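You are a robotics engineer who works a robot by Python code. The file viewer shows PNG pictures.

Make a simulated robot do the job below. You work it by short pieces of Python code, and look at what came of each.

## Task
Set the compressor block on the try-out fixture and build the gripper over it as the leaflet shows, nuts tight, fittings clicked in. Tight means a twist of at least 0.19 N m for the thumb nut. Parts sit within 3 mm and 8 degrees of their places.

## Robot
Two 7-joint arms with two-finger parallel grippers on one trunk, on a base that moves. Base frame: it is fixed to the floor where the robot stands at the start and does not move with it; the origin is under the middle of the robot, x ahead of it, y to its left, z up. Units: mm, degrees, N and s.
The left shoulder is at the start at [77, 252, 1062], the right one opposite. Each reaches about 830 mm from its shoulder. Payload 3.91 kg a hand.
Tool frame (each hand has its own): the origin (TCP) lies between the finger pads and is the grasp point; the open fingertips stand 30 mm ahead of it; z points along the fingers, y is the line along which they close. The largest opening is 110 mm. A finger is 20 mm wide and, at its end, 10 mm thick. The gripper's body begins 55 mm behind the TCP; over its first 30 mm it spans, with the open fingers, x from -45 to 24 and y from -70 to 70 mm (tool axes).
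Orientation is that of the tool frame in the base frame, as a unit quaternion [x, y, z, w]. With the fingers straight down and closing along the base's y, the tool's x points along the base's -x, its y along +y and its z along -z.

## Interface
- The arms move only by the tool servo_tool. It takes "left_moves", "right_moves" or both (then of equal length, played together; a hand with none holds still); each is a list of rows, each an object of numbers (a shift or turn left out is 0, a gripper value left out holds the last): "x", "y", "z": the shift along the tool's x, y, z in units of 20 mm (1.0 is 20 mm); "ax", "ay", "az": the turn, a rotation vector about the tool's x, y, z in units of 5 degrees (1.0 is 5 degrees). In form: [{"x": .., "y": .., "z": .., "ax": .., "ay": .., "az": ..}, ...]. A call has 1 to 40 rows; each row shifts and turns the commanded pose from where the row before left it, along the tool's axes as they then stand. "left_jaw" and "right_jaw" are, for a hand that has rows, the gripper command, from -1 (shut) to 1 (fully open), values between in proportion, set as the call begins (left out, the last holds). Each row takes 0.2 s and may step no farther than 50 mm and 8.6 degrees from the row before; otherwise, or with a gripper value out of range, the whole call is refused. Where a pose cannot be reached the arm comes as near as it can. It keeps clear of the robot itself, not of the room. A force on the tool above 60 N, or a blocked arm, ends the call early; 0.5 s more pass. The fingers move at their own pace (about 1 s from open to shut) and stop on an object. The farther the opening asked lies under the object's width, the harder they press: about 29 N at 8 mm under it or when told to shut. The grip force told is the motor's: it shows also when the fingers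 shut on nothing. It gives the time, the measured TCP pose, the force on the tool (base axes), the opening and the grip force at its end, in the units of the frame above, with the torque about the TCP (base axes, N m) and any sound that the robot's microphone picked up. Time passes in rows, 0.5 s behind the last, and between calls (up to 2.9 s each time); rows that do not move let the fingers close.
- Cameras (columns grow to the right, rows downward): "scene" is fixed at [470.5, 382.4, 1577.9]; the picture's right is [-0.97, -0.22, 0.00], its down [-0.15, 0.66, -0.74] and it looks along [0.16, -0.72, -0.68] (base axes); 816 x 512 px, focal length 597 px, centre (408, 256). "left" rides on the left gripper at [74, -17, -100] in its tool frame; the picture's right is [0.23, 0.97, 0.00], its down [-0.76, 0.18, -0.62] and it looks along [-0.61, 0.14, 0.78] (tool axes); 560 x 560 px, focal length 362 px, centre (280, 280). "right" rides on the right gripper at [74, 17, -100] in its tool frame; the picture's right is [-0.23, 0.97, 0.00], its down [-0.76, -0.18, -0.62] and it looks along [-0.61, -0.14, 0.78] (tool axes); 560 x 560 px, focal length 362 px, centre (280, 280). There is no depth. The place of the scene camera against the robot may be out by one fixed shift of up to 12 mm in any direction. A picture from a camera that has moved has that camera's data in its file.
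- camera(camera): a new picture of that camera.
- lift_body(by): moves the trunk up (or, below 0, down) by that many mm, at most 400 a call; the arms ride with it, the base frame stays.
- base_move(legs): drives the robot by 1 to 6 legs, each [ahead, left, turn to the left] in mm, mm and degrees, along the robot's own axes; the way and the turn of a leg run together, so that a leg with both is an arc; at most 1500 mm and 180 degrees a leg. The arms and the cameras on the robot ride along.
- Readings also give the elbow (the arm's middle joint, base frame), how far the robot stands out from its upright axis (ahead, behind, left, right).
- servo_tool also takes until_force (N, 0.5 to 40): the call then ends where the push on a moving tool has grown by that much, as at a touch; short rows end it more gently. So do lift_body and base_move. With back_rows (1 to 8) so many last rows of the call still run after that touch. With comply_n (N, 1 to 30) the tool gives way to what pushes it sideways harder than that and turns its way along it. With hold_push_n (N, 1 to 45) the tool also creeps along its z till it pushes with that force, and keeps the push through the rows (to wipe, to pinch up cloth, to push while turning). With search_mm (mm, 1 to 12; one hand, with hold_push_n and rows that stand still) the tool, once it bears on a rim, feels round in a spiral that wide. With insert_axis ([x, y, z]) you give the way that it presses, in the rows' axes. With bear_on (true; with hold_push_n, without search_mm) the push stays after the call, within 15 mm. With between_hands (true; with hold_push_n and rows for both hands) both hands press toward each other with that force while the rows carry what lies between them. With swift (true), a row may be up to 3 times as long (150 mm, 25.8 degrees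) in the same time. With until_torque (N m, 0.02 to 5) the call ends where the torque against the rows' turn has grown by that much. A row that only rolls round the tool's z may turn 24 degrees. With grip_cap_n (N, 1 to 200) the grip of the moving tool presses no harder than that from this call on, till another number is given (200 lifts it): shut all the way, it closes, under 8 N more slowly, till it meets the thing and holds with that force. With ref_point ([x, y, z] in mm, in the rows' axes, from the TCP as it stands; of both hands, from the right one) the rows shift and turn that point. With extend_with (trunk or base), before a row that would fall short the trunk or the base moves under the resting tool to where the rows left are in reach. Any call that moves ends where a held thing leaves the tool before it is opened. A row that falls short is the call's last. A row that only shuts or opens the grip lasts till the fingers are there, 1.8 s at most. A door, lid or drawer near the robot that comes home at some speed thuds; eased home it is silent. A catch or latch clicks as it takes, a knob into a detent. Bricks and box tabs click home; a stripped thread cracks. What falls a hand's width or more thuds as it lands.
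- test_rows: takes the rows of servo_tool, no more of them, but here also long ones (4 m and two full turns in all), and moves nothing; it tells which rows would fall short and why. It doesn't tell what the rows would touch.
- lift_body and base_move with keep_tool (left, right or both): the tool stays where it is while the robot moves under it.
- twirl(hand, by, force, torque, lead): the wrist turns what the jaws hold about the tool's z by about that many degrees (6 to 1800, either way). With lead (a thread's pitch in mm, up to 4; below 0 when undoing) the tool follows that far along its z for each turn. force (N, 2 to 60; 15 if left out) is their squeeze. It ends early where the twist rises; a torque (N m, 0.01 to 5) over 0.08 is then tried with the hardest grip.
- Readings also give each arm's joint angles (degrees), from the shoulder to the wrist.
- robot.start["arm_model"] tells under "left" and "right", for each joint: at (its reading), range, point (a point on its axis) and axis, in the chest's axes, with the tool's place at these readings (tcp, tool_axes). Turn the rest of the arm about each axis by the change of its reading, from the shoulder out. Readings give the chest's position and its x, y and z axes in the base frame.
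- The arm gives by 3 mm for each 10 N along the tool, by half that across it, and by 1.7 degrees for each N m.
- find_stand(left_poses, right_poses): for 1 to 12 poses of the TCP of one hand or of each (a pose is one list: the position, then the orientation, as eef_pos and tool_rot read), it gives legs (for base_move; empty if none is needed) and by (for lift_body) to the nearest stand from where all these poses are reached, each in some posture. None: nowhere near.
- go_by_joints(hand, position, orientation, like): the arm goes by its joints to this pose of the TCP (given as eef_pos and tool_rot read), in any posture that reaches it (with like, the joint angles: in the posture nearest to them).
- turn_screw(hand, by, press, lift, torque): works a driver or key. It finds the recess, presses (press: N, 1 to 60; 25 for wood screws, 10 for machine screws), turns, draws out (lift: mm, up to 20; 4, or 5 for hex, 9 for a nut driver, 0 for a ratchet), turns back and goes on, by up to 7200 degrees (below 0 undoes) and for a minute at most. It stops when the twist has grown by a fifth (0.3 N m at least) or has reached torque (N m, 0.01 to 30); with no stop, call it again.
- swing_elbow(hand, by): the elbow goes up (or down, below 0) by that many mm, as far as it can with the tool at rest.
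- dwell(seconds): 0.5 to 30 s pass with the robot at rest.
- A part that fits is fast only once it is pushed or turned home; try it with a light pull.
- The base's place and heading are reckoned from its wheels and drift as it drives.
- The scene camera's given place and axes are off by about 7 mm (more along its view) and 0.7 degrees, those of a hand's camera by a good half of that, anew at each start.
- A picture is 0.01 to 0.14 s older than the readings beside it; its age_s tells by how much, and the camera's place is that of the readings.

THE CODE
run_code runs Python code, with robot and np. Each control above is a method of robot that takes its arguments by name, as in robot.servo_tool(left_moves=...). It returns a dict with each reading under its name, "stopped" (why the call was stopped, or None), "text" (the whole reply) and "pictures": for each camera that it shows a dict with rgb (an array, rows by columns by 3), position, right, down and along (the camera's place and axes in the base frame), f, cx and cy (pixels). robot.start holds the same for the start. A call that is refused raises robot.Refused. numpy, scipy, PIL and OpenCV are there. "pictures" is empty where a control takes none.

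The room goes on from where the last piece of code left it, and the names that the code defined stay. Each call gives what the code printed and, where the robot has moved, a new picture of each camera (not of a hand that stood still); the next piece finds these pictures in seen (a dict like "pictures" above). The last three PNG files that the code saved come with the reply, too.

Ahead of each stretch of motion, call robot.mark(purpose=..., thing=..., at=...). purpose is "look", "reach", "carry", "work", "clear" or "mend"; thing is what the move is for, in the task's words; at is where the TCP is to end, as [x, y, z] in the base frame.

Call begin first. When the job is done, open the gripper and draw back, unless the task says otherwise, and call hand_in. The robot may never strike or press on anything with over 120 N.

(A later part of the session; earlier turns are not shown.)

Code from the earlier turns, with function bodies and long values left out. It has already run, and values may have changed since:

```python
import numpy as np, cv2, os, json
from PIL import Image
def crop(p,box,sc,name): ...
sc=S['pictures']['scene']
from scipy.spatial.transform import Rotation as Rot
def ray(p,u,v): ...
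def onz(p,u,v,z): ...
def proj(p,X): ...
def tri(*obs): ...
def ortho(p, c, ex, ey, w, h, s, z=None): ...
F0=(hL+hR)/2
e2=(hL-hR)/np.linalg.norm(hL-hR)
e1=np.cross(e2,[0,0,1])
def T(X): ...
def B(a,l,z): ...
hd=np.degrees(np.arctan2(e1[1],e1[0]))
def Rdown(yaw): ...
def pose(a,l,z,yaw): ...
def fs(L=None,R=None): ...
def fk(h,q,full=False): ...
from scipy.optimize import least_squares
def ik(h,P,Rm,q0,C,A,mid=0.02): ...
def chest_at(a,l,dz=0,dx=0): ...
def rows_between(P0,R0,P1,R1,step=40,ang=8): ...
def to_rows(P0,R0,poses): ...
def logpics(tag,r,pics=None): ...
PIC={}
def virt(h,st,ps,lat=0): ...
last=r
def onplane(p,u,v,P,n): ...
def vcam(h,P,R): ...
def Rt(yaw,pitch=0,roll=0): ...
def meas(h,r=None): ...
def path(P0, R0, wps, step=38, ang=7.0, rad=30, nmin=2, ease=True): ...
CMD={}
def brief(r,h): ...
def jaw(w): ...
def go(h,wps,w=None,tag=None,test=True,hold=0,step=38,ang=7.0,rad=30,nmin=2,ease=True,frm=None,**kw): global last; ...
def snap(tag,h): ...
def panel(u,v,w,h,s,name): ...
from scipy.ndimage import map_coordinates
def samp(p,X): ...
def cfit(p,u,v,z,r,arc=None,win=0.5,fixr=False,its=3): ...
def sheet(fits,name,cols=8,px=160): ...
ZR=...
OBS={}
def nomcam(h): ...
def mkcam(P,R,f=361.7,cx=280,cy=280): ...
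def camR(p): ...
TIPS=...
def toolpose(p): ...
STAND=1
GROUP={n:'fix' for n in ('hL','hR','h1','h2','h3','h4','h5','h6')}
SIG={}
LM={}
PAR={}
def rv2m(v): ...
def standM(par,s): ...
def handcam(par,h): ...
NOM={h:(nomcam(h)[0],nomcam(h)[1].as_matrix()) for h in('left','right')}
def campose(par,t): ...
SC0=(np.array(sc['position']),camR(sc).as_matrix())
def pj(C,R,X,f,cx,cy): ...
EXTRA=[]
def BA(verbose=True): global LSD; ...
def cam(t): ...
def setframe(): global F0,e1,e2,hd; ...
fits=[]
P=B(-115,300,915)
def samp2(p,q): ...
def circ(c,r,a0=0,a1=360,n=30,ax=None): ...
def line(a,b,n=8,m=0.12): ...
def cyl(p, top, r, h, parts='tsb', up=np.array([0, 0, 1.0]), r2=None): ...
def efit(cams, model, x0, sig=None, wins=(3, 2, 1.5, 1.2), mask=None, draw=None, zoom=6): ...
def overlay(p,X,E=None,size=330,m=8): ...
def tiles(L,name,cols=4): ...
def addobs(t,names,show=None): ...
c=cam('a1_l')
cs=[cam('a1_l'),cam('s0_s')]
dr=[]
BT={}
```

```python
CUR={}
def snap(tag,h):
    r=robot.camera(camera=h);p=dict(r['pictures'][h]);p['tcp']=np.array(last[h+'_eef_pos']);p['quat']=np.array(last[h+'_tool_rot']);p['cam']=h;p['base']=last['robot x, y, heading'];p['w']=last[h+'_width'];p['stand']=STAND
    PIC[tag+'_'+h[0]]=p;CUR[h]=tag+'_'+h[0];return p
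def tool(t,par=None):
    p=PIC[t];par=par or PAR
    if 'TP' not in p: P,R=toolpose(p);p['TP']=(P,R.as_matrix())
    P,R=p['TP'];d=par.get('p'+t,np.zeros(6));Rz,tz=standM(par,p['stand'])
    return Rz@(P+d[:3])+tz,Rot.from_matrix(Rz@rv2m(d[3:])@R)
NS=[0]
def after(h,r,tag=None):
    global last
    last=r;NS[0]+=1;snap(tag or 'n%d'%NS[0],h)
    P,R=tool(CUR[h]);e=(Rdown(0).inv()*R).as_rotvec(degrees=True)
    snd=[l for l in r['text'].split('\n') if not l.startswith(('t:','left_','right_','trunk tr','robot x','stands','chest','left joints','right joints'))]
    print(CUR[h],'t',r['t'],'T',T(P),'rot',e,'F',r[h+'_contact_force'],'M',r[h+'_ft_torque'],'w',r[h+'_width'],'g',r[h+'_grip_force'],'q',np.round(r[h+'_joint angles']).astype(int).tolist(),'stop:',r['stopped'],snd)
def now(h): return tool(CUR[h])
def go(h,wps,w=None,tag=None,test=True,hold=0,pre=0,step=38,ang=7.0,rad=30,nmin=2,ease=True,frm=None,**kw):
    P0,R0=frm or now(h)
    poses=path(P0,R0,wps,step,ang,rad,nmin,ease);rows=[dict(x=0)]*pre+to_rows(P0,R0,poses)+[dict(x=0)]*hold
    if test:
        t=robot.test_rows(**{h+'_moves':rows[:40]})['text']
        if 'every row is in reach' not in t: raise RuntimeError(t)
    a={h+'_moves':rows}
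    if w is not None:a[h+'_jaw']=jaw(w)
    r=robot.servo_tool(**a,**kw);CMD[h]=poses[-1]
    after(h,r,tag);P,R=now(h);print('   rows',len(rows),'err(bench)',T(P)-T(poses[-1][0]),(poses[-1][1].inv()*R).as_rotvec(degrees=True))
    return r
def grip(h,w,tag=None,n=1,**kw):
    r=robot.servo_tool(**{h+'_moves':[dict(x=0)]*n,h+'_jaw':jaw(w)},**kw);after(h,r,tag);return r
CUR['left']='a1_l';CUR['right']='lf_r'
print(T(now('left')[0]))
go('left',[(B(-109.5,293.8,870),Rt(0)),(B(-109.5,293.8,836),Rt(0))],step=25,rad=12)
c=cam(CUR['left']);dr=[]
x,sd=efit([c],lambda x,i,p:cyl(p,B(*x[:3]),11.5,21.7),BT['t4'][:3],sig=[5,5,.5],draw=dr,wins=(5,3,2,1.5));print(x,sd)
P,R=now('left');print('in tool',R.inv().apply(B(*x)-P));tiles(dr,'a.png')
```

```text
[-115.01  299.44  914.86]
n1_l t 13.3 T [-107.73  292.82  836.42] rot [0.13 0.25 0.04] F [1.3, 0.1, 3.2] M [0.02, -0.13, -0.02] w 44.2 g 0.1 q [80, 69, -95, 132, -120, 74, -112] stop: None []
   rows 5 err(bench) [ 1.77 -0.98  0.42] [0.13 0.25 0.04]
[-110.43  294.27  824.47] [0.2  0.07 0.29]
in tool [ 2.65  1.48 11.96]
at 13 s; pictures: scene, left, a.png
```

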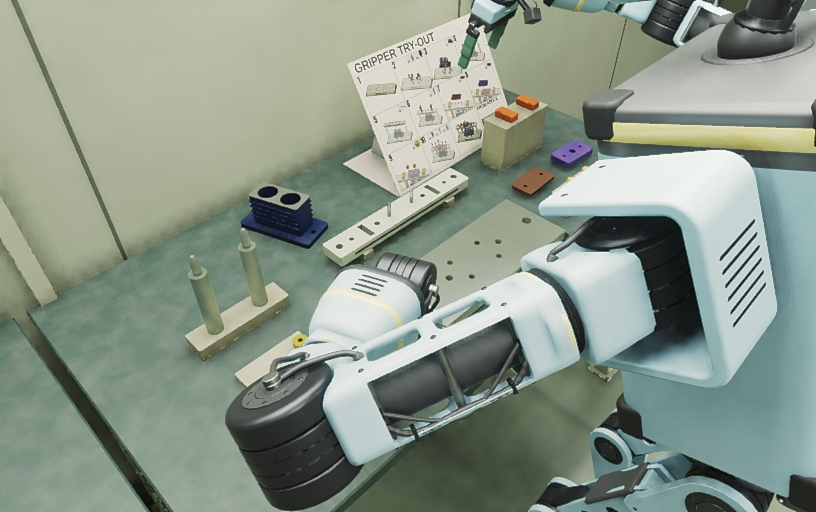

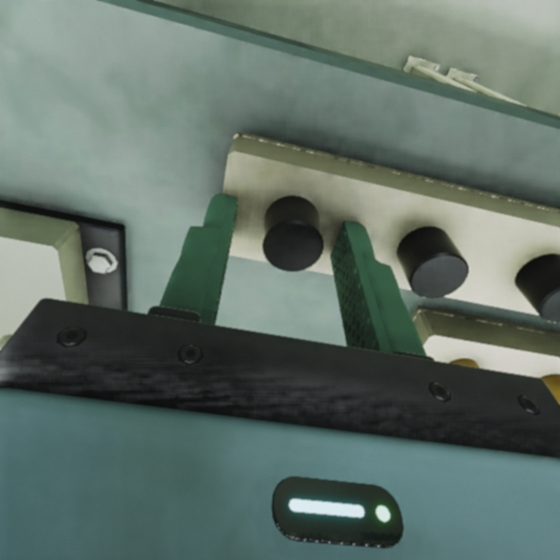

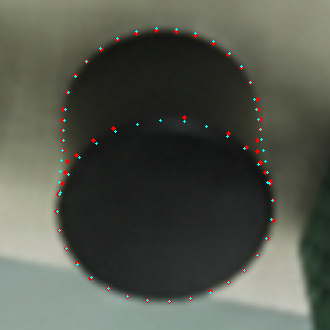

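```python
r=robot.dwell(seconds=0.5);after('left',r);print(r['text'])
def cylobs(t,n,r,h,parts='tsb',dr=None,mask=None,z=None):
    c=cam(t);m=T(LM[n])
    x,sd=efit([c],lambda x,i,p:cyl(p,B(x[0],x[1],x[2]+h/2),r,h,parts),m,sig=[5,5,2],draw=dr,wins=(4,3,2,1.5),mask=mask)
    OBS[(t,n)]=proj(c,B(*x));return x
dr=[]
for n in BT: LM[n]=B(BT[n][0],BT[n][1],BT[n][2]-10.85);ZR[n]=(812.5,11.5);GROUP[n]='btn'
for t,ns in (('s0_s',['t1','t2','t3','t4']),('a1_l',['t2','t3','t4']),('n2_l',['t3','t4'])):
    for n in ns: print(t,n,cylobs(t,n,11.5,21.7,'fsb',dr))
tiles(dr,'a.png',5);BA();setframe()
for n in BT: print(n,T(LM[n]))
P,R=now('left');print(T(P),'in tool',R.inv().apply(LM['t4']-P))
```

```text
n2_l t 13.8 T [-108.08  292.77  835.7 ] rot [0.03 0.   0.07] F [-0.5, -0.1, 3.3] M [0.05, -0.11, 0.01] w 44.2 g 0.1 q [80, 69, -95, 132, -120, 74, -112] stop: None []
t: 13.8
left_eef_pos: [599.4, -166.8, 835.6]
left_tool_rot: [0.286, 0.958, -0.001, 0.0]
left_contact_force: [-0.5, -0.1, 3.3]
left_mean force: [0.49, -0.39, 3.33]
left_ft_torque: [0.05, -0.11, 0.01]
left_width: 44.2
left_grip_force: 0.1
left_joint angles: [80.5, 69.0, -94.6, 132.5, -120.2, 74.3, -112.0]
left_elbow: [633.6, 125.5, 1121.6]
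right_eef_pos: [573.6, -821.9, 1080.2]
right_tool_rot: [0.207, 0.967, -0.031, 0.144]
right_contact_force: [-0.5, 0.1, 0.5]
right_mean force: [0.13, 0.04, 0.14]
right_ft_torque: [-0.01, 0.0, 0.01]
right_width: 110.1
right_grip_force: 0.0
right_joint angles: [103.3, 36.5, -66.6, 74.5, -108.3, 92.0, -154.8]
right_elbow: [229.2, -780.4, 1175.8]
trunk travel left (down, up): [-454.0, 60.0]
robot x, y, heading: [185.7, -242.4, -33.1]
stands out: [669.0, 280.0, 618.0, 506.0]
chest position: [207.9, -258.4, 1203.6]
chest axes: [[0.7884, -0.5129, -0.3398], [0.5453, 0.8382, 0.0001], [0.2847, -0.1854, 0.9405]]
s0_s t1 [-109.6   480.59  812.44]
s0_s t2 [-108.69  417.62  810.45]
s0_s t3 [-108.18  354.74  809.4 ]
s0_s t4 [-108.07  292.39  809.45]
a1_l t2 [-109.05  418.72  811.28]
a1_l t3 [-109.76  355.66  813.21]
a1_l t4 [-110.09  293.73  814.1 ]
n2_l t3 [-110.29  356.07  813.07]
n2_l t4 [-110.39  294.2   813.16]
cost 10.7 n 117
scene [16.06 -6.41 -1.49 -0.28 -0.03 -1.33] sd [2.25 1.81 3.72 0.17 0.14 0.11]
camleft [ 1.9  -3.99 -4.9   0.02  0.29 -0.2 ] sd [0.49 0.51 0.59 0.14 0.17 0.12]
camright [-2.17  2.27  0.17  0.42  0.03 -0.11] sd [0.38 0.38 0.58 0.11 0.15 0.11]
tip [0.13 0.04] sd [0.12 0.4 ]
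st0 [-8.   -7.05 -0.8 ] sd [0.96 0.87 0.18]
{'a1_l': 0.03, 'n2_l': 0.03, 's0_r': 0.04, 's0_s': 0.05, 's1_r': 0.04, 's2_l': 0.03, 's2_r': 0.04, 'left': 0.29, 'right': 0.33}
bad []
t4 [-109.5   293.96  812.21]
t3 [-109.48  356.18  812.21]
t2 [-109.52  418.31  812.21]
t1 [-109.41  480.66  812.21]
[-107.73  292.38  835.64] in tool [ 1.77  1.59 23.42]
at 14 s; pictures: scene, a.png
```

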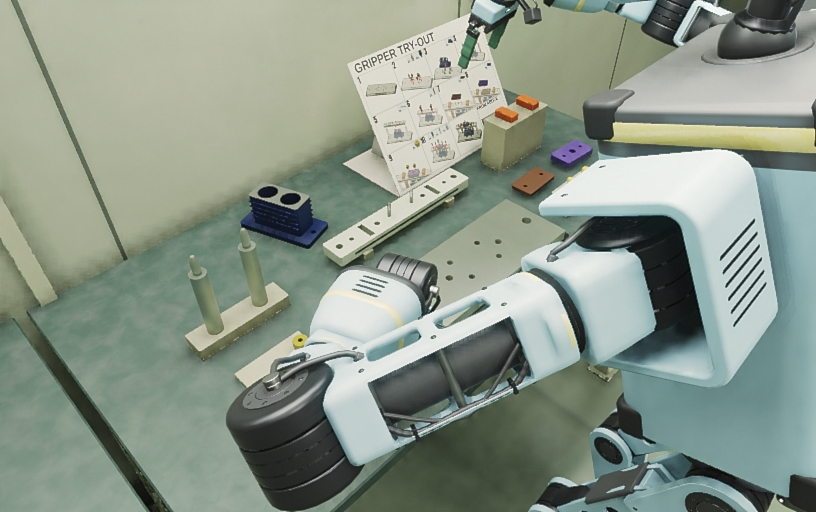

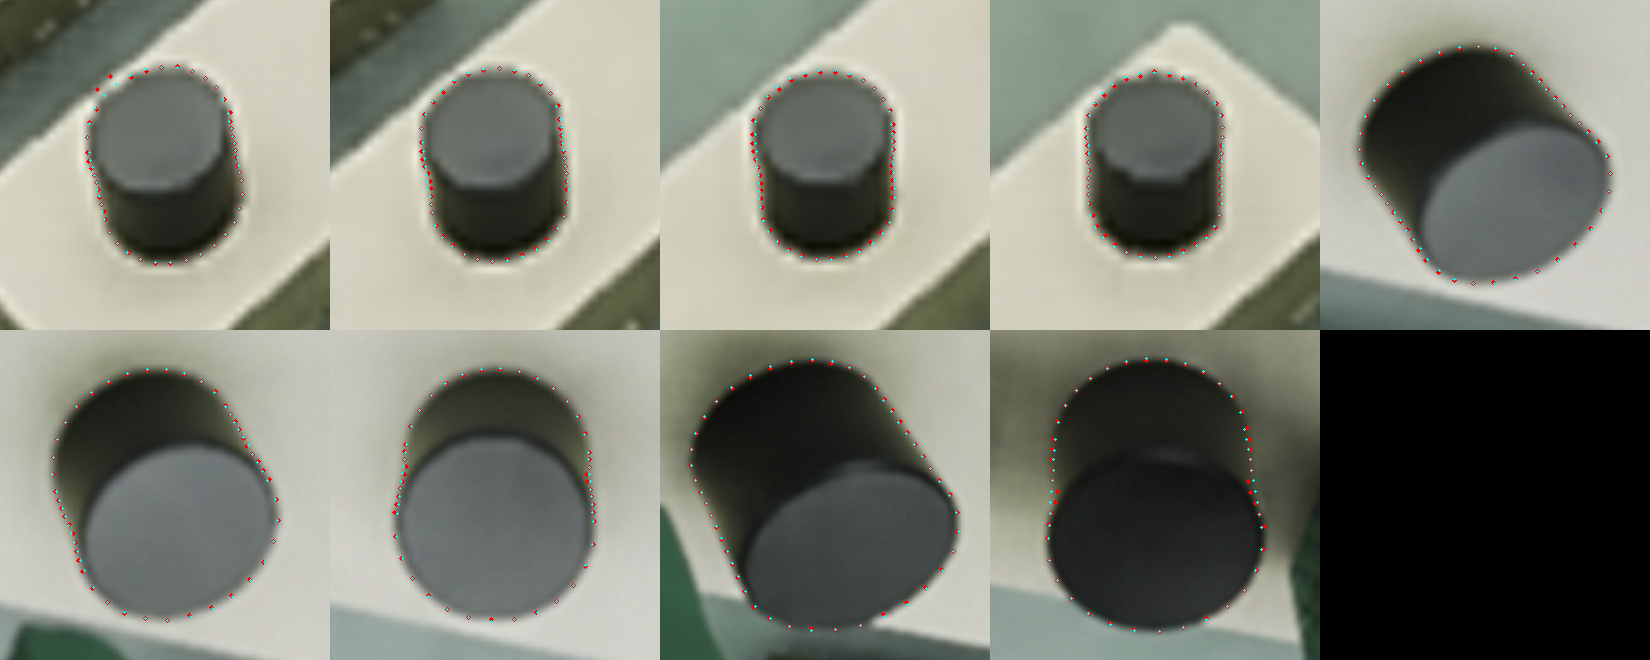

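```python
def toolcam(h,t=None):
    ct,cR=handcam(PAR,h);q=dict(PIC[t]) if t else dict(f=361.7,cx=280,cy=280);q.update(position=ct,right=cR[:,0],down=cR[:,1],along=cR[:,2]);return q
crop(PIC['a1_l'],(180,170,400,290),6,'a.png')
tc=toolcam('left')
for z in (30,34,38):
    print(z,[proj(tc,[9.1*sx,22.1*sy,z]).round(1).tolist() for sy in(-1,1) for sx in(1,-1)])
```

```text
30 [[239.4, 198.5], [232.6, 236.2], [343.2, 220.9], [329.7, 255.7]]
34 [[240.3, 194.2], [233.5, 231.5], [342.0, 216.3], [328.8, 250.7]]
38 [[241.1, 190.1], [234.4, 226.9], [340.7, 211.9], [327.9, 246.0]]
at 14 s; pictures: a.png
```

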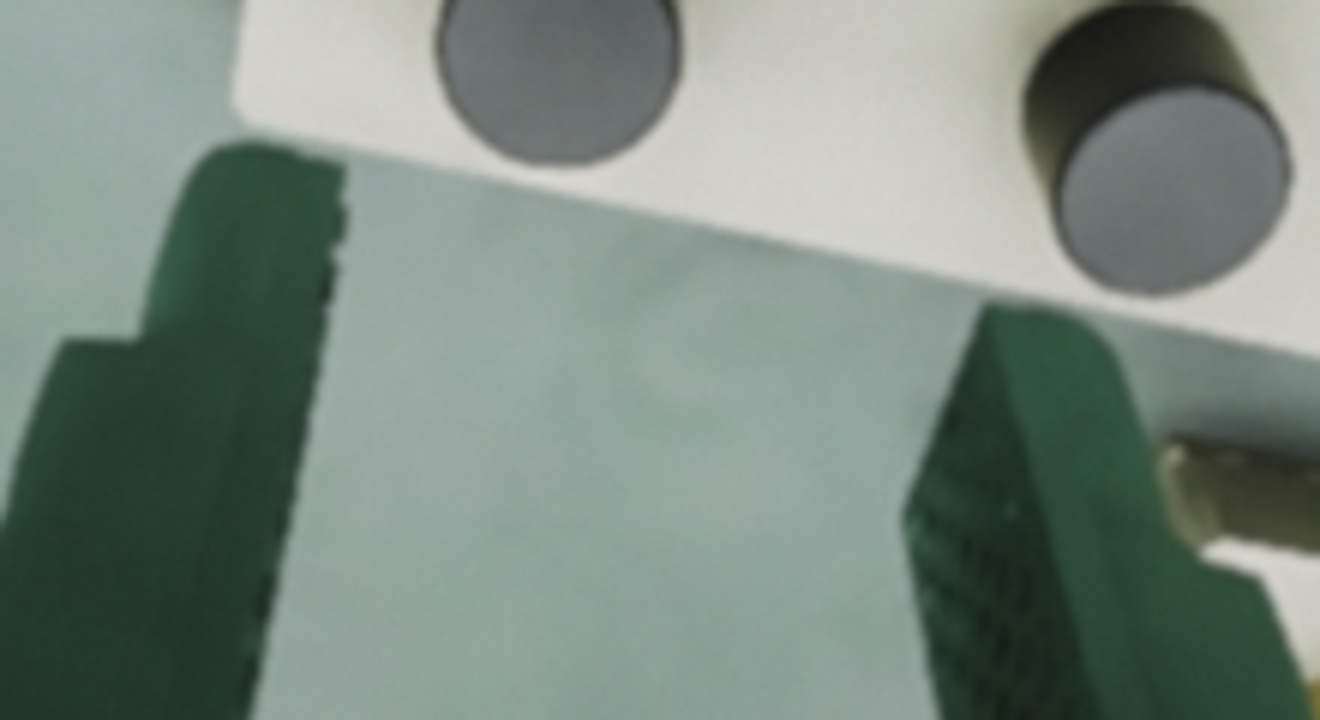

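```python
r=go('left',[(B(-109.5,294,838),Rt(0))],nmin=1,hold=3)
def recam(t,ns,r,h,parts='fsb'):
    for n in ns: cylobs(t,n,r,h,parts)
def refine(t,names=None):
    # re-estimate only this picture's pose from known landmarks
    p=PIC[t];ns=names or [n for tt,n in OBS if tt==t];X=np.array([LM[n] for n in ns]);uv=np.array([OBS[(t,n)] for n in ns]);pv=np.array([.5,.5,.5,.07,.07,.07])
    def f(x):
        par=dict(PAR);par['p'+t]=x;return np.r_[((pj(*campose(par,t),X,p['f'],p['cx'],p['cy'])-uv)/0.25).ravel(),x/pv]
    s=least_squares(f,np.zeros(6),loss='soft_l1',f_scale=2);PAR['p'+t]=s.x;print('refine',t,s.x,'res',np.abs(s.fun[:-6]).max().round(2)*0.25,'T',T(tool(t)[0]))
t=CUR['left'];recam(t,['t3','t4'],11.5,21.7);refine(t)
P,R=now('left');print('in tool',R.inv().apply(LM['t4']-P))
```

```text
n3_l t 14.7 T [-109.7   294.83  836.09] rot [ 0.2   0.21 -0.01] F [0.4, 0.3, -0.2] M [0.0, -0.01, -0.02] w 44.2 g 0.0 q [80, 70, -95, 133, -120, 74, -112] stop: None []
   rows 4 err(bench) [-0.2   0.83 -1.91] [ 0.2   0.21 -0.01]
refine n3_l [-0.21 -0.28  0.25  0.   -0.    0.  ] res 0.1 T [-109.73  294.48  836.33]
in tool [-0.32 -0.45 24.12]
at 15 s; pictures: scene
```

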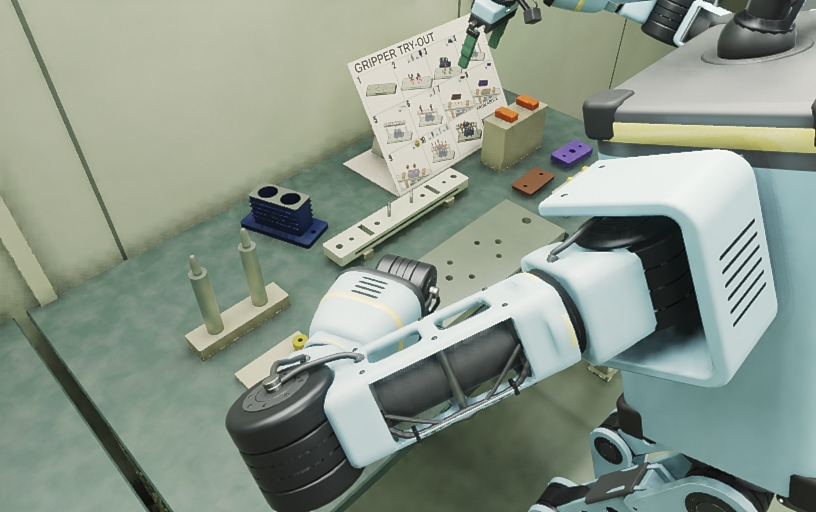

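```python
TIP2={'left':[((1,-1,44.2),(237.5,197.8)),((1,1,44.2),(344.7,220.8)),((-1,1,44.2),(330.5,256.7))],'right':[]}
for h in TIPS: TIP2[h]=[((a,b,110.),uv) for (a,b),uv in TIPS[h]]+TIP2[h]
import inspect
def BA(verbose=True):
    tags=sorted({t for t,n in OBS});names=sorted({n for t,n in OBS})
    pri={'scene':[12,12,12,.7,.7,.7],'camleft':[4,4,4,.4,.4,.4],'camright':[4,4,4,.4,.4,.4],'tip3':[1,1,1.5]}
    for s in {PIC[t]['stand'] for t in tags}:
        if s!=1: pri['st%d'%s]=[20,20,2] if s==0 else [6,6,.6]
    for t in tags:
        if PIC[t]['cam']!='scene': pri['p'+t]=[.5,.5,.5,.07,.07,.07]
    for k in pri: PAR.setdefault(k,np.zeros(len(pri[k])))
    for n in names:
        if n not in LM:
            t=[t for t,m in OBS if m==n][-1];LM[n]=onz(cam(t),*OBS[(t,n)],ZR[n][0])
    keys=list(pri);x0=np.concatenate([PAR[k] for k in keys]+[LM[n] for n in names]);pv=np.concatenate([pri[k] for k in keys])
    idx={n:i for i,n in enumerate(names)};ob={t:[n for tt,n in OBS if tt==t] for t in tags}
    uv={t:np.array([OBS[(t,n)] for n in ob[t]]) for t in tags};sg={t:np.array([SIG.get((t,n),SIG.get(n,0.2)) for n in ob[t]])[:,None] for t in tags};ii={t:[idx[n] for n in ob[t]] for t in tags}
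    grp={}
    for n in names:
        if n in GROUP: grp.setdefault(GROUP[n],[]).append(idx[n])
    z0=np.array([ZR[n][0] for n in names])
    def unpack(x):
        par=dict(PAR);i=0
        for k in keys: par[k]=x[i:i+len(pri[k])];i+=len(pri[k])
        return par,x[i:].reshape(-1,3)
    def f(x,det=False):
        par,L=unpack(x);res=[];D={}
        for t in tags:
            p=PIC[t];e=pj(*campose(par,t),L[ii[t]],p['f'],p['cx'],p['cy'])-uv[t];res.append((e/sg[t]).ravel());D[t]=e
        tp=par['tip3']
        for h in TIP2:
            X=np.array([[sx*(9+tp[0]),(w/2+tp[2])*sy,30+tp[1]] for (sx,sy,w),_ in TIP2[h]])
            e=pj(*handcam(par,h),X,361.7,280,280)-np.array([u for _,u in TIP2[h]]);res.append(e.ravel()/0.5);D[h]=e
        res.append(x[:len(pv)]/pv)
        for g in grp.values(): res.append((L[g,2]-L[g,2].mean())/0.05)
        res.append((L[:,2]-z0)/30)
        for fn in EXTRA: res.append(np.atleast_1d(fn(par,{n:L[i] for n,i in idx.items()})))
        return D if det else np.concatenate(res)
    s=least_squares(f,x0,loss='soft_l1',f_scale=2,x_scale='jac',max_nfev=25)
    par,L=unpack(s.x);PAR.update(par)
    for n in names: LM[n]=L[idx[n]].copy()
    cov=np.linalg.pinv(s.jac.T@s.jac);sd=np.sqrt(np.diag(cov));spar,sL=unpack(sd)
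    global LSD;LSD={n:sL[idx[n]] for n in names}
    D=f(s.x,True)
    if verbose:
        print('cost',round(s.cost,1),'n',len(s.fun)-len(s.x))
        for k in keys:
            if k[0]!='p':print(k,PAR[k],'sd',spar[k])
        print({t:(round(float(np.sqrt((e**2).mean())),2)) for t,e in D.items()})
        print('bad',[(t,n,D[t][i].round(1).tolist()) for t in tags for i,n in enumerate(ob[t]) if np.abs(D[t][i]/sg[t][i]).max()>3])
EXTRA[:]=[lambda par,L:(PIC['n2_l']['TP'][0][2]+par['pn2_l'][2]-30-(L['t4'][2]-10.85))/0.6]
BA();setframe()
for n in ('t4','t3','t2','t1','h1','h4','hL','bL3'): print(n,T(LM[n]))
P,R=now('left');print(T(P),'in tool',R.inv().apply(LM['t4']-P))
```

```text
cost 18.2 n 128
scene [14.73 -6.37  0.92 -0.3  -0.02 -1.34] sd [1.93 1.49 3.23 0.14 0.12 0.09]
camleft [ 3.47 -4.38 -8.33  0.02  0.32 -0.19] sd [0.53 0.42 0.71 0.12 0.16 0.1 ]
camright [-0.7   2.72 -3.06  0.42  0.05 -0.09] sd [0.44 0.35 0.76 0.1  0.13 0.09]
tip3 [ 0.38 -0.46  1.15] sd [0.09 0.77 0.21]
st0 [-7.72 -6.5  -0.79] sd [0.87 0.8  0.15]
{'a1_l': 0.04, 'n2_l': 0.03, 'n3_l': 0.04, 's0_r': 0.04, 's0_s': 0.05, 's1_r': 0.03, 's2_l': 0.02, 's2_r': 0.04, 'left': 0.34, 'right': 0.31}
bad []
t4 [-109.4   293.77  815.93]
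t3 [-109.37  355.8   815.92]
t2 [-109.39  417.88  815.92]
t1 [-109.27  480.15  815.92]
h1 [ 27.06  40.03 809.78]
h4 [ 26.94 -40.13 809.78]
hL [  0.   165.11 809.79]
bL3 [200.39 165.11 821.3 ]
[-107.81  294.7   836.32] in tool [ 1.51 -0.87 20.4 ]
at 15 s; pictures: none, as the robot has not moved
```

```python
PAR.pop('tip',None)
r=go('left',[(B(-109.4,293.8,838.5),Rt(0))],nmin=1,hold=4,w=0)
t=CUR['left'];recam(t,['t3'],11.5,21.7);refine(t)
robot.mark(purpose="carry",thing="rest button",at=list(B(27,-40,843)))
r=go('left',[(B(-109.4,293.8,885),Rt(0))],step=14)
crop(PIC[CUR['left']],(200,140,380,320),5,'a.png')
```

```text
n4_l t 15.8 T [-109.02  293.8   839.51] rot [-0.22 -0.19 -0.08] F [0.7, -0.1, -0.8] M [0.02, -0.02, 0.02] w 23.0 g 29.3 q [80, 70, -94, 134, -121, 75, -111] stop: None []
   rows 5 err(bench) [0.38 0.   1.01] [-0.22 -0.19 -0.08]
refine n4_l [-0.55  0.16 -0.4  -0.01  0.01  0.01] res 0.07 T [-109.56  293.64  839.11]
n5_l t 17.1 T [-109.67  293.74  886.32] rot [0.33 0.05 0.09] F [-0.3, 0.0, -1.4] M [0.01, -0.01, -0.01] w 23.0 g 28.8 q [85, 72, -90, 138, -113, 79, -112] stop: None []
   rows 5 err(bench) [-0.27 -0.06  1.32] [0.33 0.05 0.09]
at 17 s; pictures: scene, left, a.png
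```

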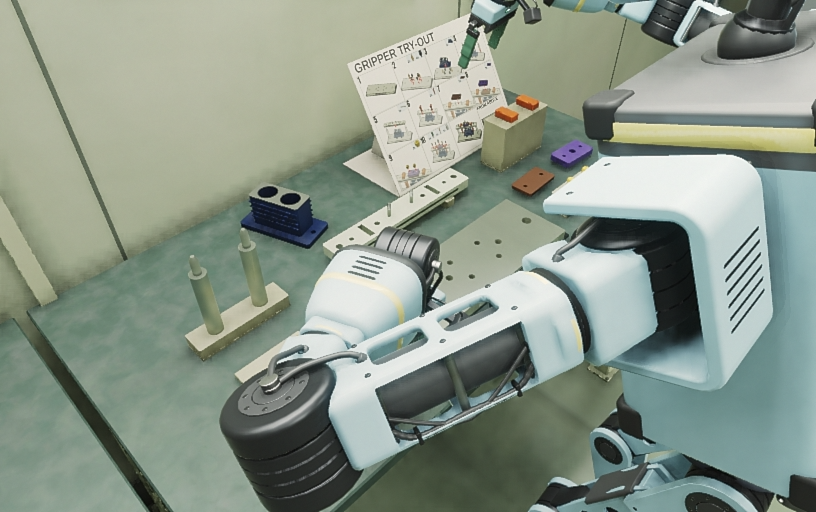

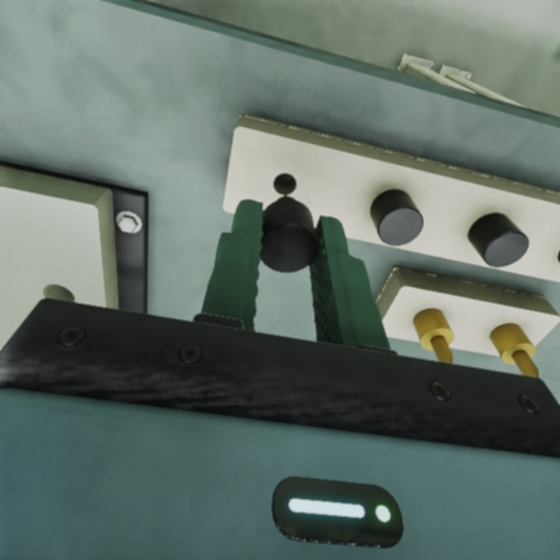

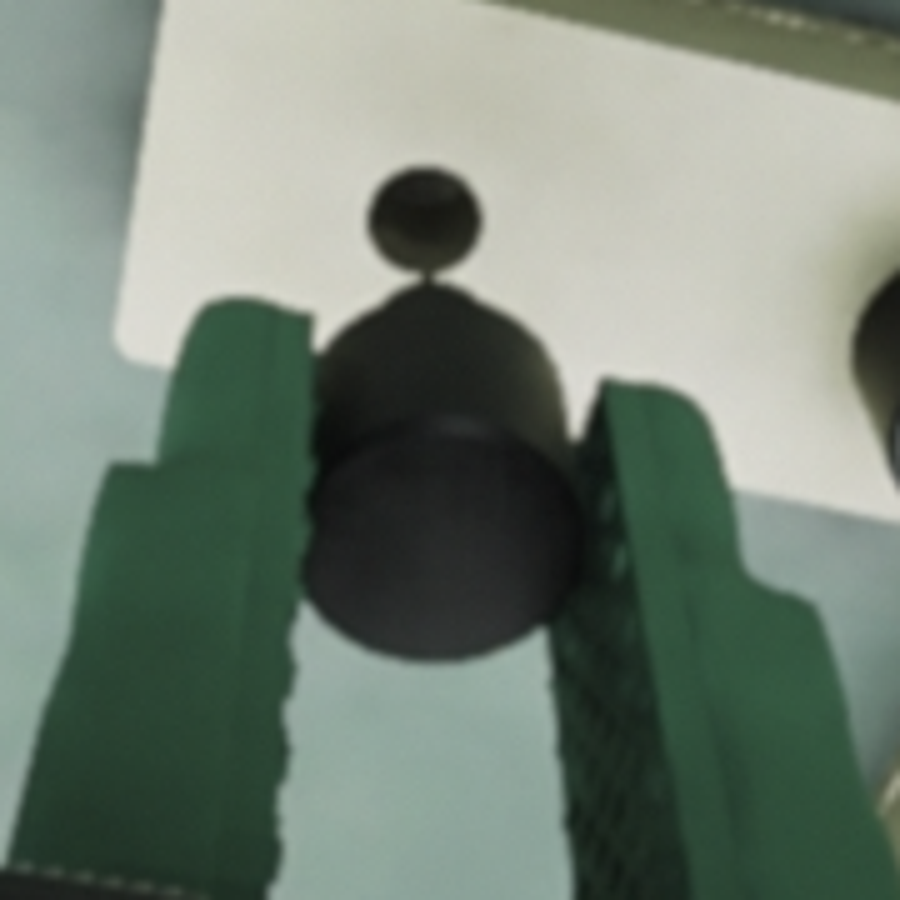

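```python
UPT=np.array([0,0,-1.])
def held(h,model,x0,sig,dr=None,t=None,**kw):
    tc=toolcam(h,t or CUR[h]);x,sd=efit([tc],lambda x,i,p:model(x,p),x0,sig=sig,draw=dr,**kw);print('held',x,sd);return x
dr=[]
hb=held('left',lambda x,p:cyl(p,np.array([x[0],x[1],x[2]-10.85]),11.5,21.7,'fb',up=UPT),[0,0,23.2],[3,3,.3],dr)
tc=toolcam('left');print([ (z,proj(tc,[hb[0]+r_,hb[1],z]).round(1)) for z,r_ in((48,4),(50,4),(52,4),(52,3),(54,3))])
tiles(dr,'b.png')
r=go('left',[(B(20,-20,886),Rt(0)),(B(27,-40,870),Rt(0))],rad=40)
def holes(names,t=None,show='a.png'):
    t=t or CUR['left'];fits=[];addobs(t,names,fits);sheet(fits,show,cols=len(fits));refine(t)
c=cam(CUR['left']);print({n:proj(c,LM[n]).round(0).tolist() for n in('h1','h2','h3','h4','h5','h6','hR','hL')})
```

```text
held [ 0.34 -0.05 23.23] [0.13 0.06 0.21]
[(48, array([288.5, 200.8])), (50, array([288.4, 198.9])), (52, array([288.3, 197. ])), (52, array([287.8, 198.9])), (54, array([287.8, 197.1]))]
n6_l t 20.0 T [ 27.15 -39.09 866.5 ] rot [-0.32  0.07  0.  ] F [0.2, 1.2, -0.9] M [-0.05, -0.02, -0.02] w 23.0 g 28.8 q [90, 6, -89, 86, -110, 88, -100] stop: None []
   rows 12 err(bench) [ 0.15  0.91 -3.5 ] [-0.32  0.07  0.  ]
{'h1': [431.0, 232.0], 'h2': [516.0, 199.0], 'h3': [491.0, 128.0], 'h4': [284.0, 200.0], 'h5': [227.0, 129.0], 'h6': [315.0, 80.0], 'hR': [-5.0, 74.0], 'hL': [669.0, 235.0]}
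at 20 s; pictures: scene, left, b.png
```

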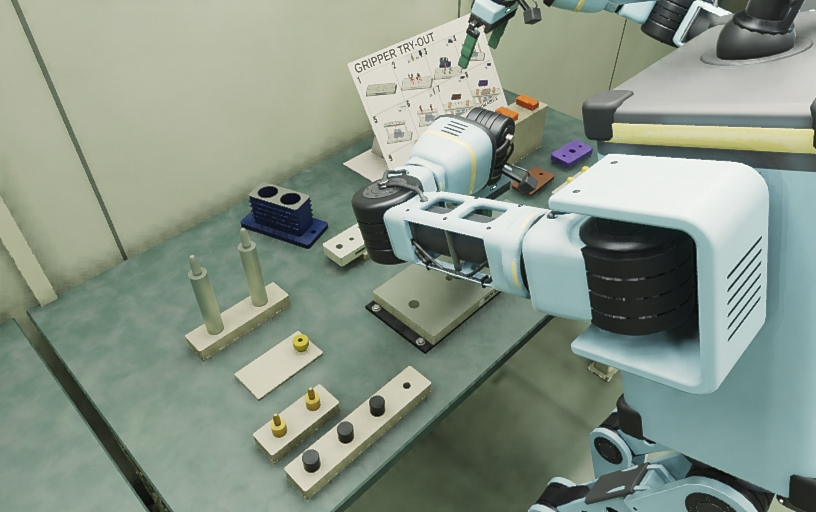

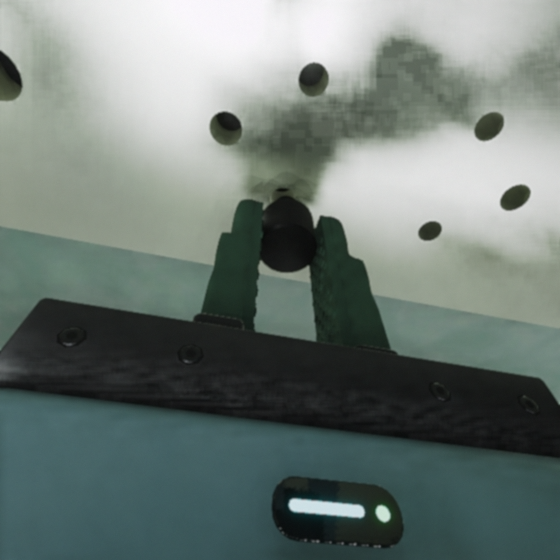

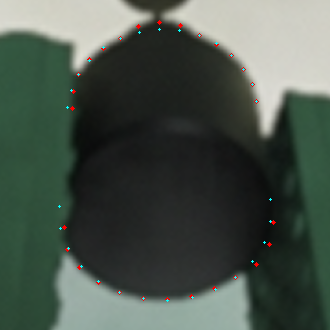

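```python
t=CUR['left'];fits=[];addobs(t,['h1','h2','h3','h5','h6'],fits);sheet(fits,'a.png',cols=5)
BA();setframe();P,R=now('left');print(T(P),T(LM['h4']),'hole in tool',R.inv().apply(LM['h4']-P),PAR['p'+t])
print([round(f['r'],2) for _,_,f in fits])
```

```text
cost 20.1 n 140
scene [14.93 -6.2  -0.28 -0.35 -0.05 -1.37] sd [1.73 1.39 2.99 0.13 0.11 0.08]
camleft [ 3.53 -4.16 -8.24  0.06  0.3  -0.13] sd [0.49 0.37 0.69 0.11 0.14 0.08]
camright [-0.73  2.82 -2.91  0.45  0.05 -0.07] sd [0.41 0.32 0.75 0.09 0.11 0.09]
tip3 [ 0.38 -0.4   1.13] sd [0.09 0.76 0.21]
st0 [-7.83 -6.64 -0.78] sd [0.79 0.74 0.14]
{'a1_l': 0.04, 'n2_l': 0.02, 'n3_l': 0.04, 'n4_l': 0.03, 'n6_l': 0.02, 's0_r': 0.04, 's0_s': 0.06, 's1_r': 0.03, 's2_l': 0.02, 's2_r': 0.04, 'left': 0.33, 'right': 0.31}
bad []
[ 27.06 -38.56 866.69] [ 26.95 -40.14 809.57] hole in tool [ 0.05 -1.92 57.11] [ 0.2   0.11  0.18  0.01 -0.01 -0.04]
[np.float64(5.84), np.float64(6.83), np.float64(5.98), np.float64(6.98), np.float64(6.03)]
at 20 s; pictures: a.png
```

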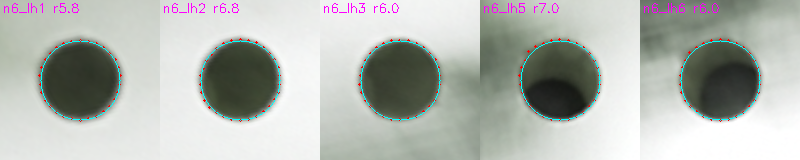

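```python
def over(X,hp,R,dz=0):
    # TCP position that puts tool point hp at world X raised by dz
    return np.array(X)+[0,0,dz]-R.apply(hp)
R=Rt(0);hp=np.array([hb[0],hb[1],hb[2]+10.85])
def press(h,X,hp,R,z0,z1,f=10,step=6,**kw):
    # first row lines up at height z0 over X, the others go straight down to z1
    P0,R0=now(h);poses=[(over(X,hp,R,z0),R)];n=int(np.ceil((z0-z1)/step))
    poses+=[(over(X,hp,R,z0+(z1-z0)*(i+1)/n),R) for i in range(n)]
    rows=to_rows(P0,R0,poses)
    r=robot.servo_tool(**{h+'_moves':rows},until_force=f,**kw);after(h,r)
    P,Rn=now(h);print('   held point off target',T(P+Rn.apply(hp))-T(X));return r
r=press('left',LM['h4'],hp,R,21.5,-3,f=8)
```

```text
n7_l t 21.6 T [ 27.23 -40.04 843.31] rot [ 0.26 -0.07 -0.03] F [3.2, 0.1, 3.8] M [0.06, -0.07, -0.02] w 23.0 g 29.3 q [88, 5, -91, 84, -112, 85, -100] stop: None []
   held point off target [-0.02 -0.1  -0.34]
at 22 s; pictures: scene, left
```

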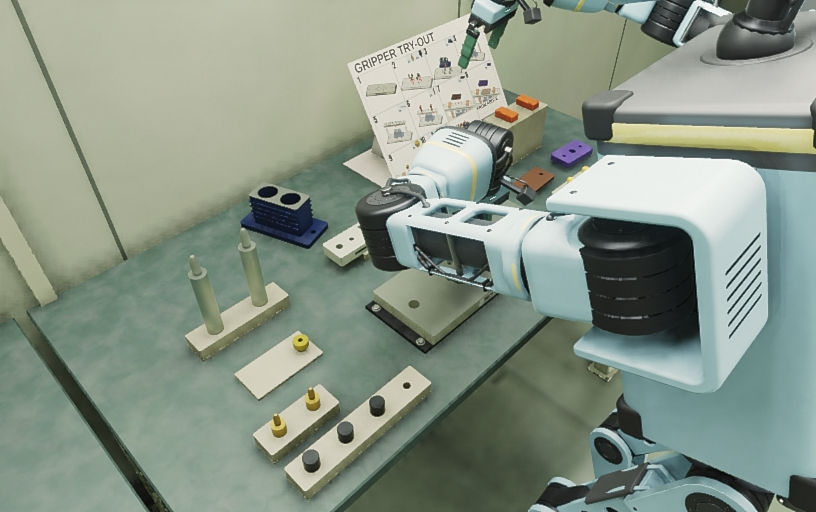

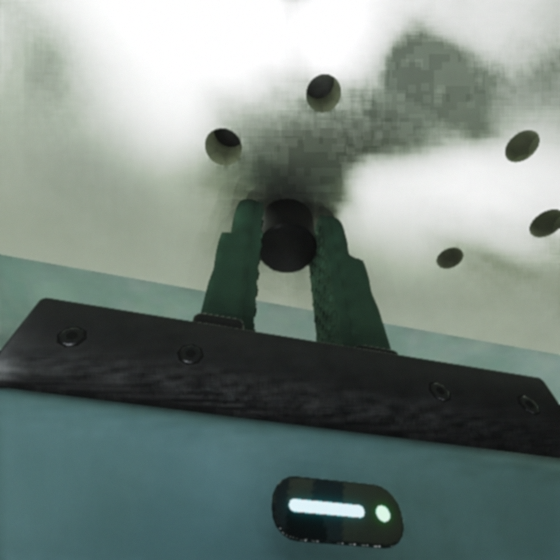

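```python
def vis(t,n,m=14):
    u,v=proj(cam(t),LM[n]);return m<u<560-m and m<v<295
def unocc(t,n,m=14):
    # in view and clear of the fingers / held part
    p=PIC[t];h=p['cam'];c=cam(t);u,v=proj(c,LM[n]);tc=toolcam(h);w=p.get('w',110)
    if not vis(t,n,m): return False
    for sy in(-1,1):
        X=np.array([[x,sy*(w/2+y),z] for x in(-10,10) for y,z in((0,31),(10,31),(18,12),(0,-50),(22,-50))])
        hull=cv2.convexHull(proj(tc,X).astype(np.float32))
        if cv2.pointPolygonTest(hull,(float(u),float(v)),True)>-m: return False
    return True
def release_to(h,w,lift,wps,thing,nxt,**kw):
    P,R=now(h);robot.mark(purpose="clear",thing=thing,at=list(P+[0,0,lift]))
    grip(h,w)
    robot.mark(purpose="reach",thing=nxt,at=list(wps[-1][0]))
    return go(h,[(P+[0,0,lift],R)]+wps,**kw)
def fetch_button(n,hole,others):
    m=T(LM[n]);t=CUR['left'];recam(t,[n]+others,11.5,21.7);refine(t)
    go('left',[(B(m[0],m[1],858),Rt(0)),(B(m[0],m[1],840),Rt(0))],step=14,rad=6)
    t=CUR['left'];recam(t,[n]+others,11.5,21.7);refine(t);P,R=now('left');d=R.inv().apply(LM[n]-P);print('in tool',d)
    assert abs(d[0])<3 and abs(d[1])<2.5 and 20<d[2]<27
    r=grip('left',0);assert 21<r['left_width']<24.5
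    k=T(LM[hole]);P=now('left')[0];robot.mark(purpose="carry",thing="rest button",at=list(B(k[0],k[1],844)))
    go('left',[(P+[0,0,70],Rt(0)),(B(k[0],k[1]+25,905),Rt(0)),(B(k[0],k[1],874),Rt(0))],rad=30)
    return d
release_to('left',44,62,[(B(-100,340,900),Rt(0)),(B(-109.4,355.8,868),Rt(0))],'rest button','rest button',rad=30)
d=fetch_button('t3','h6',['t2'])
```

```text
n8_l t 22.5 T [ 27.11 -40.09 843.32] rot [ 0.2  -0.07 -0.01] F [0.0, 0.1, -0.1] M [0.0, 0.0, 0.0] w 43.9 g 0.0 q [88, 5, -91, 84, -112, 85, -100] stop: None []
n9_l t 25.9 T [-108.65  355.55  866.25] rot [0.08 0.05 0.11] F [0.4, 0.3, -0.6] M [0.01, -0.03, 0.02] w 43.9 g 0.1 q [81, 82, -90, 133, -114, 73, -125] stop: None []
   rows 15 err(bench) [ 0.75 -0.25 -1.75] [0.08 0.05 0.11]
refine n9_l [-0.71  0.16 -0.57 -0.01  0.02  0.01] res 0.1125 T [-109.33  355.29  865.69]
n10_l t 26.7 T [-109.63  355.53  841.17] rot [0.08 0.04 0.07] F [-0.3, 0.0, -0.6] M [-0.02, 0.01, 0.0] w 43.9 g 0.1 q [78, 80, -91, 131, -117, 70, -124] stop: None []
   rows 2 err(bench) [-0.16 -0.53  1.17] [0.08 0.04 0.07]
refine n10_l [-0.23  0.75 -0.05  0.01  0.    0.01] res 0.0575 T [-110.23  356.03  841.12]
in tool [-0.78  0.06 25.05]
n11_l t 27.5 T [-109.7   355.57  841.26] rot [ 0.06 -0.03 -0.  ] F [-0.5, 0.1, -0.4] M [0.0, 0.04, 0.02] w 22.8 g 28.9 q [78, 80, -91, 131, -117, 70, -124] stop: None []
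n12_l t 30.9 T [-26.2  -39.56 873.6 ] rot [-0.07 -0.06 -0.11] F [0.0, 0.3, -1.0] M [0.02, -0.01, -0.02] w 22.8 g 28.3 q [88, 7, -90, 98, -112, 90, -90] stop: None []
   rows 15 err(bench) [ 0.79  0.43 -0.4 ] [-0.07 -0.06 -0.11]
at 31 s; pictures: scene, left
```

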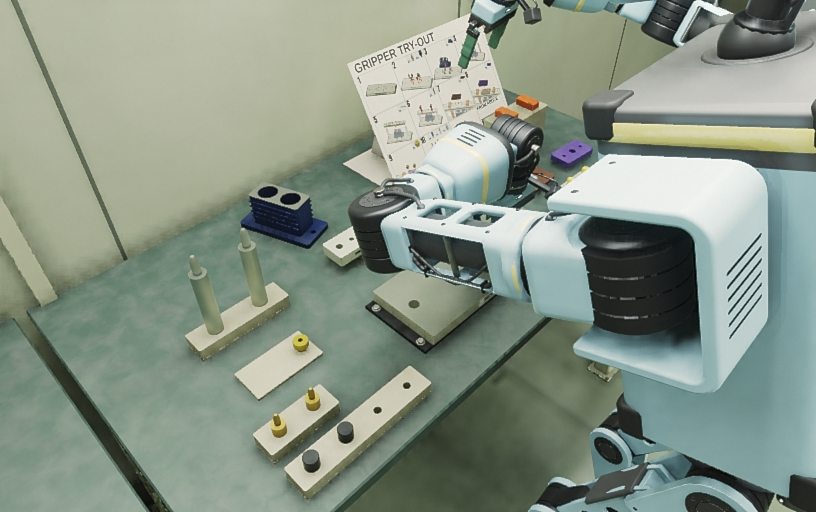

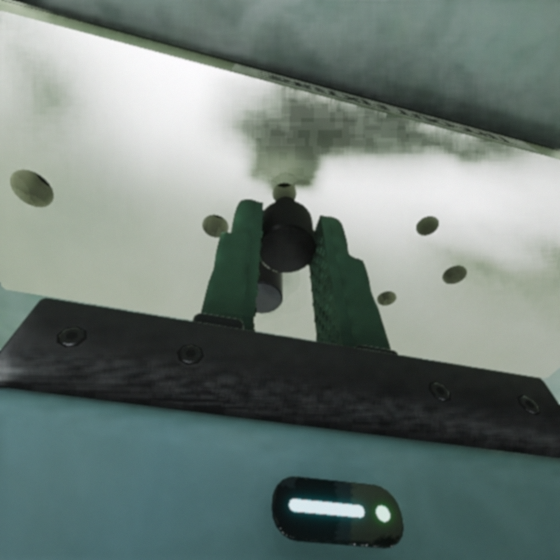

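```python
FREE=['h1','h2','h3','h5','h6','hL','hR']
def locate(h,cands,skip=()):
    t=CUR[h];ns=[n for n in cands if n not in skip and unocc(t,n)];fits=[];addobs(t,ns,fits);sheet(fits,'a.png',cols=len(fits));refine(t);print(ns)
def seat_button(hole,d):
    locate('left',FREE,[hole]);dr=[]
    hb=held('left',lambda x,p:cyl(p,np.array([x[0],x[1],x[2]-10.85]),11.5,21.7,'fb',up=UPT),[d[0],0,d[2]],[3,3,.3],dr);tiles(dr,'b.png')
    assert abs(hb[0]-d[0])<1.5 and abs(hb[1])<1
    hp=np.array([hb[0],hb[1],hb[2]+10.85])
    r=press('left',LM[hole],hp,Rt(0),22,-3,f=8);FREE.remove(hole)
    P,R=now('left');assert (P+R.apply(hp)-LM[hole])[2]<1.3
seat_button('h6',d)
```

```text
refine n12_l [-0.68  0.73  0.16  0.    0.01  0.03] res 0.165 T [-27.17 -39.32 873.76]
['h2', 'h3', 'hR']
held [-1.45  0.24 26.02] [0.26 0.1  0.4 ]
n13_l t 32.5 T [-28.05 -40.49 845.59] rot [ 0.05 -0.07 -0.07] F [2.4, 1.2, 5.5] M [0.02, -0.06, -0.01] w 22.8 g 29.2 q [86, 7, -92, 95, -114, 87, -91] stop: None []
   held point off target [ 0.44 -0.29 -0.85]
at 33 s; pictures: scene, left, a.png, b.png
```

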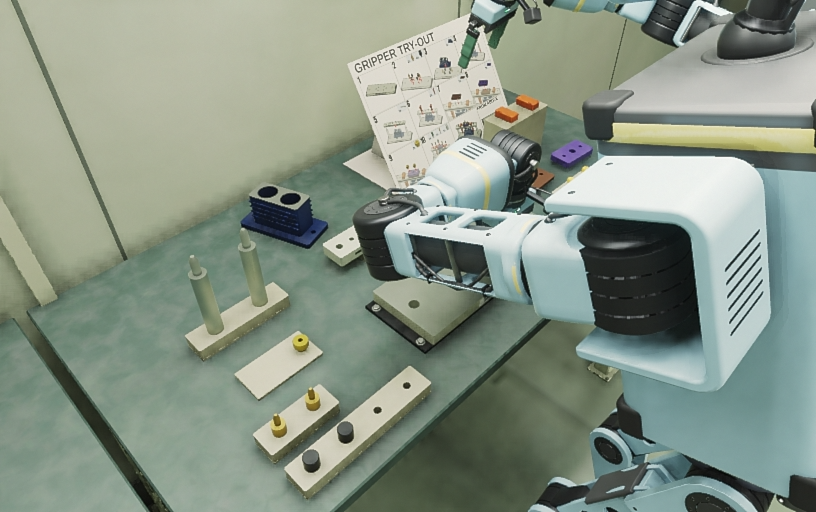

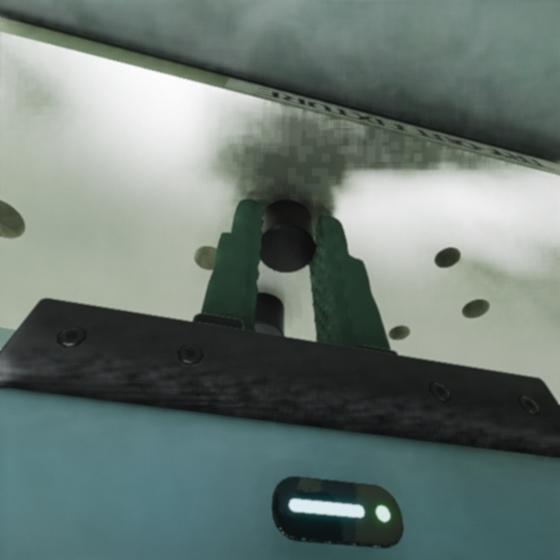

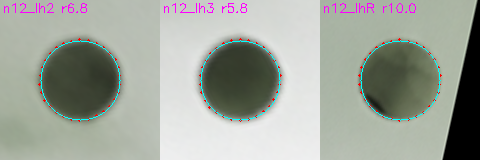

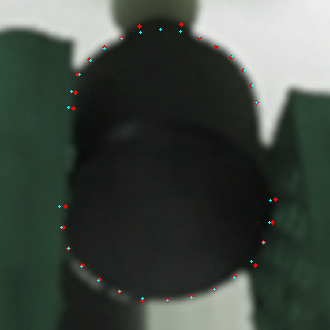

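```python
def seat_button(hole,d):
    locate('left',FREE,[hole]);dr=[]
    hb=held('left',lambda x,p:cyl(p,np.array([x[0],x[1],x[2]-10.85]),11.5,21.7,'fb',up=UPT),[d[0],0,d[2]],[3,3,.05],dr);tiles(dr,'b.png')
    assert abs(hb[0]-d[0])<1.5 and abs(hb[1])<1
    hp=np.array([(hb[0]+d[0])/2,0,d[2]+10.85])
    r=press('left',LM[hole],hp,Rt(0),22,-3,f=8);FREE.remove(hole)
    P,R=now('left');assert (P+R.apply(hp)-LM[hole])[2]<1.3
release_to('left',44,58,[(B(-105,400,900),Rt(0)),(B(-109.4,417.9,868),Rt(0))],'rest button','rest button',rad=30)
d=fetch_button('t2','h1',['t1'])
seat_button('h1',d)
release_to('left',44,58,[(B(-105,462,905),Rt(0)),(B(-109.3,480.1,868),Rt(0))],'rest button','rest button',rad=30)
pin_view=CUR['left']
d=fetch_button('t1','h3',[])
seat_button('h3',d)
crop(PIC[pin_view],(60,100,460,340),3,'c.png')
```

```text
n14_l t 33.5 T [-28.13 -40.57 845.52] rot [ 0.04 -0.04 -0.08] F [0.7, -0.1, -0.2] M [-0.02, 0.02, 0.04] w 43.9 g 0.1 q [86, 7, -92, 95, -114, 87, -91] stop: None []
n15_l t 37.3 T [-109.47  417.77  864.39] rot [-0.22  0.14 -0.05] F [-0.4, -0.4, -0.8] M [0.01, 0.0, 0.03] w 43.9 g 0.0 q [80, 89, -89, 128, -109, 68, -137] stop: None []
   rows 17 err(bench) [-0.07 -0.13 -3.61] [-0.22  0.14 -0.05]
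refine n15_l [-0.58  1.07 -0.06  0.02  0.01  0.01] res 0.1025 T [-110.54  418.35  864.33]
n16_l t 38.2 T [-108.21  417.83  840.73] rot [-0.23  0.23 -0.06] F [0.9, -0.2, -0.3] M [-0.02, -0.01, 0.0] w 43.9 g 0.2 q [78, 87, -90, 126, -112, 65, -137] stop: None []
   rows 2 err(bench) [ 1.23 -0.23  0.73] [-0.23  0.23 -0.06]
refine n16_l [-0.34  0.32  0.16  0.    0.    0.02] res 0.1125 T [-108.67  417.91  840.89]
in tool [ 0.67  0.05 24.83]
n17_l t 38.7 T [-108.57  418.1   840.65] rot [ 0.03 -0.01 -0.02] F [-0.2, -1.5, 0.5] M [0.0, 0.04, -0.01] w 22.9 g 28.3 q [77, 87, -90, 126, -112, 64, -137] stop: None []
n18_l t 42.1 T [ 27.94  39.52 875.62] rot [-0.1  -0.01 -0.03] F [-0.5, 0.0, -0.6] M [0.03, 0.03, -0.02] w 22.9 g 29.1 q [90, 19, -89, 98, -109, 87, -101] stop: None []
   rows 15 err(bench) [ 0.97 -0.45  1.62] [-0.1  -0.01 -0.03]
refine n18_l [-0.28  0.34  0.12  0.02 -0.01  0.07] res 0.2175 T [ 27.52  39.65 875.74]
['h2', 'h3', 'h5', 'hL']
held [-0.09 -0.   24.84] [0.06 0.06 0.05]
n19_l t 44.2 T [ 26.31  39.88 845.45] rot [ 0.21 -0.28  0.3 ] F [1.5, -0.5, 0.3] M [0.01, -0.06, -0.01] w 22.9 g 28.8 q [88, 19, -91, 96, -112, 84, -102] stop: stopped in row 6 (left hand): the force on the tool changed by as much as was asked; the commanded pose now lies on the row's line, as far along as the tool got ["stopped in row 6 (left hand): the force on the tool changed by as much as was asked; the commanded pose now lies on the row's line, as far along as the tool got"]
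   held point off target [-0.78 -0.21  0.2 ]
n20_l t 44.8 T [ 25.23  40.09 844.43] rot [ 0.21 -0.17  0.36] F [-0.5, 0.3, 0.6] M [-0.01, 0.01, -0.03] w 43.9 g 0.0 q [88, 19, -91, 96, -112, 84, -102] stop: None []
n21_l t 48.6 T [-108.15  480.87  867.38] rot [-0.02  0.03 -0.09] F [0.4, -0.3, -0.2] M [0.0, -0.01, -0.06] w 43.9 g 0.0 q [79, 95, -88, 120, -103, 64, -151] stop: None []
   rows 17 err(bench) [ 1.15  0.77 -0.62] [-0.02  0.03 -0.09]
refine n21_l [-0.68  0.68 -0.38  0.01  0.01 -0.  ] res 0.0975 T [-109.09  481.07  867.  ]
n22_l t 49.4 T [-106.67  479.21  840.9 ] rot [-0.05  0.08 -0.1 ] F [-0.3, 0.3, 0.4] M [0.01, 0.01, -0.02] w 43.9 g 0.3 q [76, 92, -89, 118, -106, 61, -150] stop: None []
   rows 2 err(bench) [ 2.68 -1.08  0.9 ] [-0.05  0.08 -0.1 ]
refine n22_l [-0.41  1.29 -0.38  0.01  0.   -0.  ] res 0.075 T [-107.72  480.07  840.53]
in tool [ 1.59  0.21 24.46]
n23_l t 50.2 T [-108.31  479.55  840.86] rot [-0.1  -0.06 -0.04] F [0.2, -0.4, 0.1] M [-0.03, -0.04, 0.0] w 22.9 g 28.8 q [76, 92, -89, 118, -106, 61, -150] stop: None []
n24_l t 53.9 T [-27.8   40.29 875.23] rot [ 0.24  0.37 -0.15] F [-0.8, 1.1, -1.4] M [0.0, -0.02, 0.0] w 22.9 g 28.9 q [88, 21, -89, 109, -112, 90, -92] stop: None []
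   rows 16 err(bench) [-0.74  0.32  1.23] [ 0.24  0.37 -0.15]
refine n24_l [ 0.03  0.62 -0.52  0.03 -0.01 -0.02] res 0.075 T [-28.1   40.83 874.71]
['h5', 'hL']
held [ 1.2  -0.22 24.49] [0.09 0.08 0.06]
n25_l t 56.1 T [-25.78  39.45 845.53] rot [-0.62  0.17  0.41] F [-0.5, 2.4, 1.0] M [0.09, 0.01, 0.01] w 22.9 g 29.4 q [86, 20, -92, 106, -114, 87, -94] stop: stopped in row 6 (left hand): the force on the tool changed by as much as was asked; the commanded pose now lies on the row's line, as far along as the tool got ["stopped in row 6 (left hand): the force on the tool changed by as much as was asked; the commanded pose now lies on the row's line, as far along as the tool got"]
   held point off target [-0.22 -0.14  0.65]
at 56 s; pictures: scene, left, a.png, b.png, c.png
```

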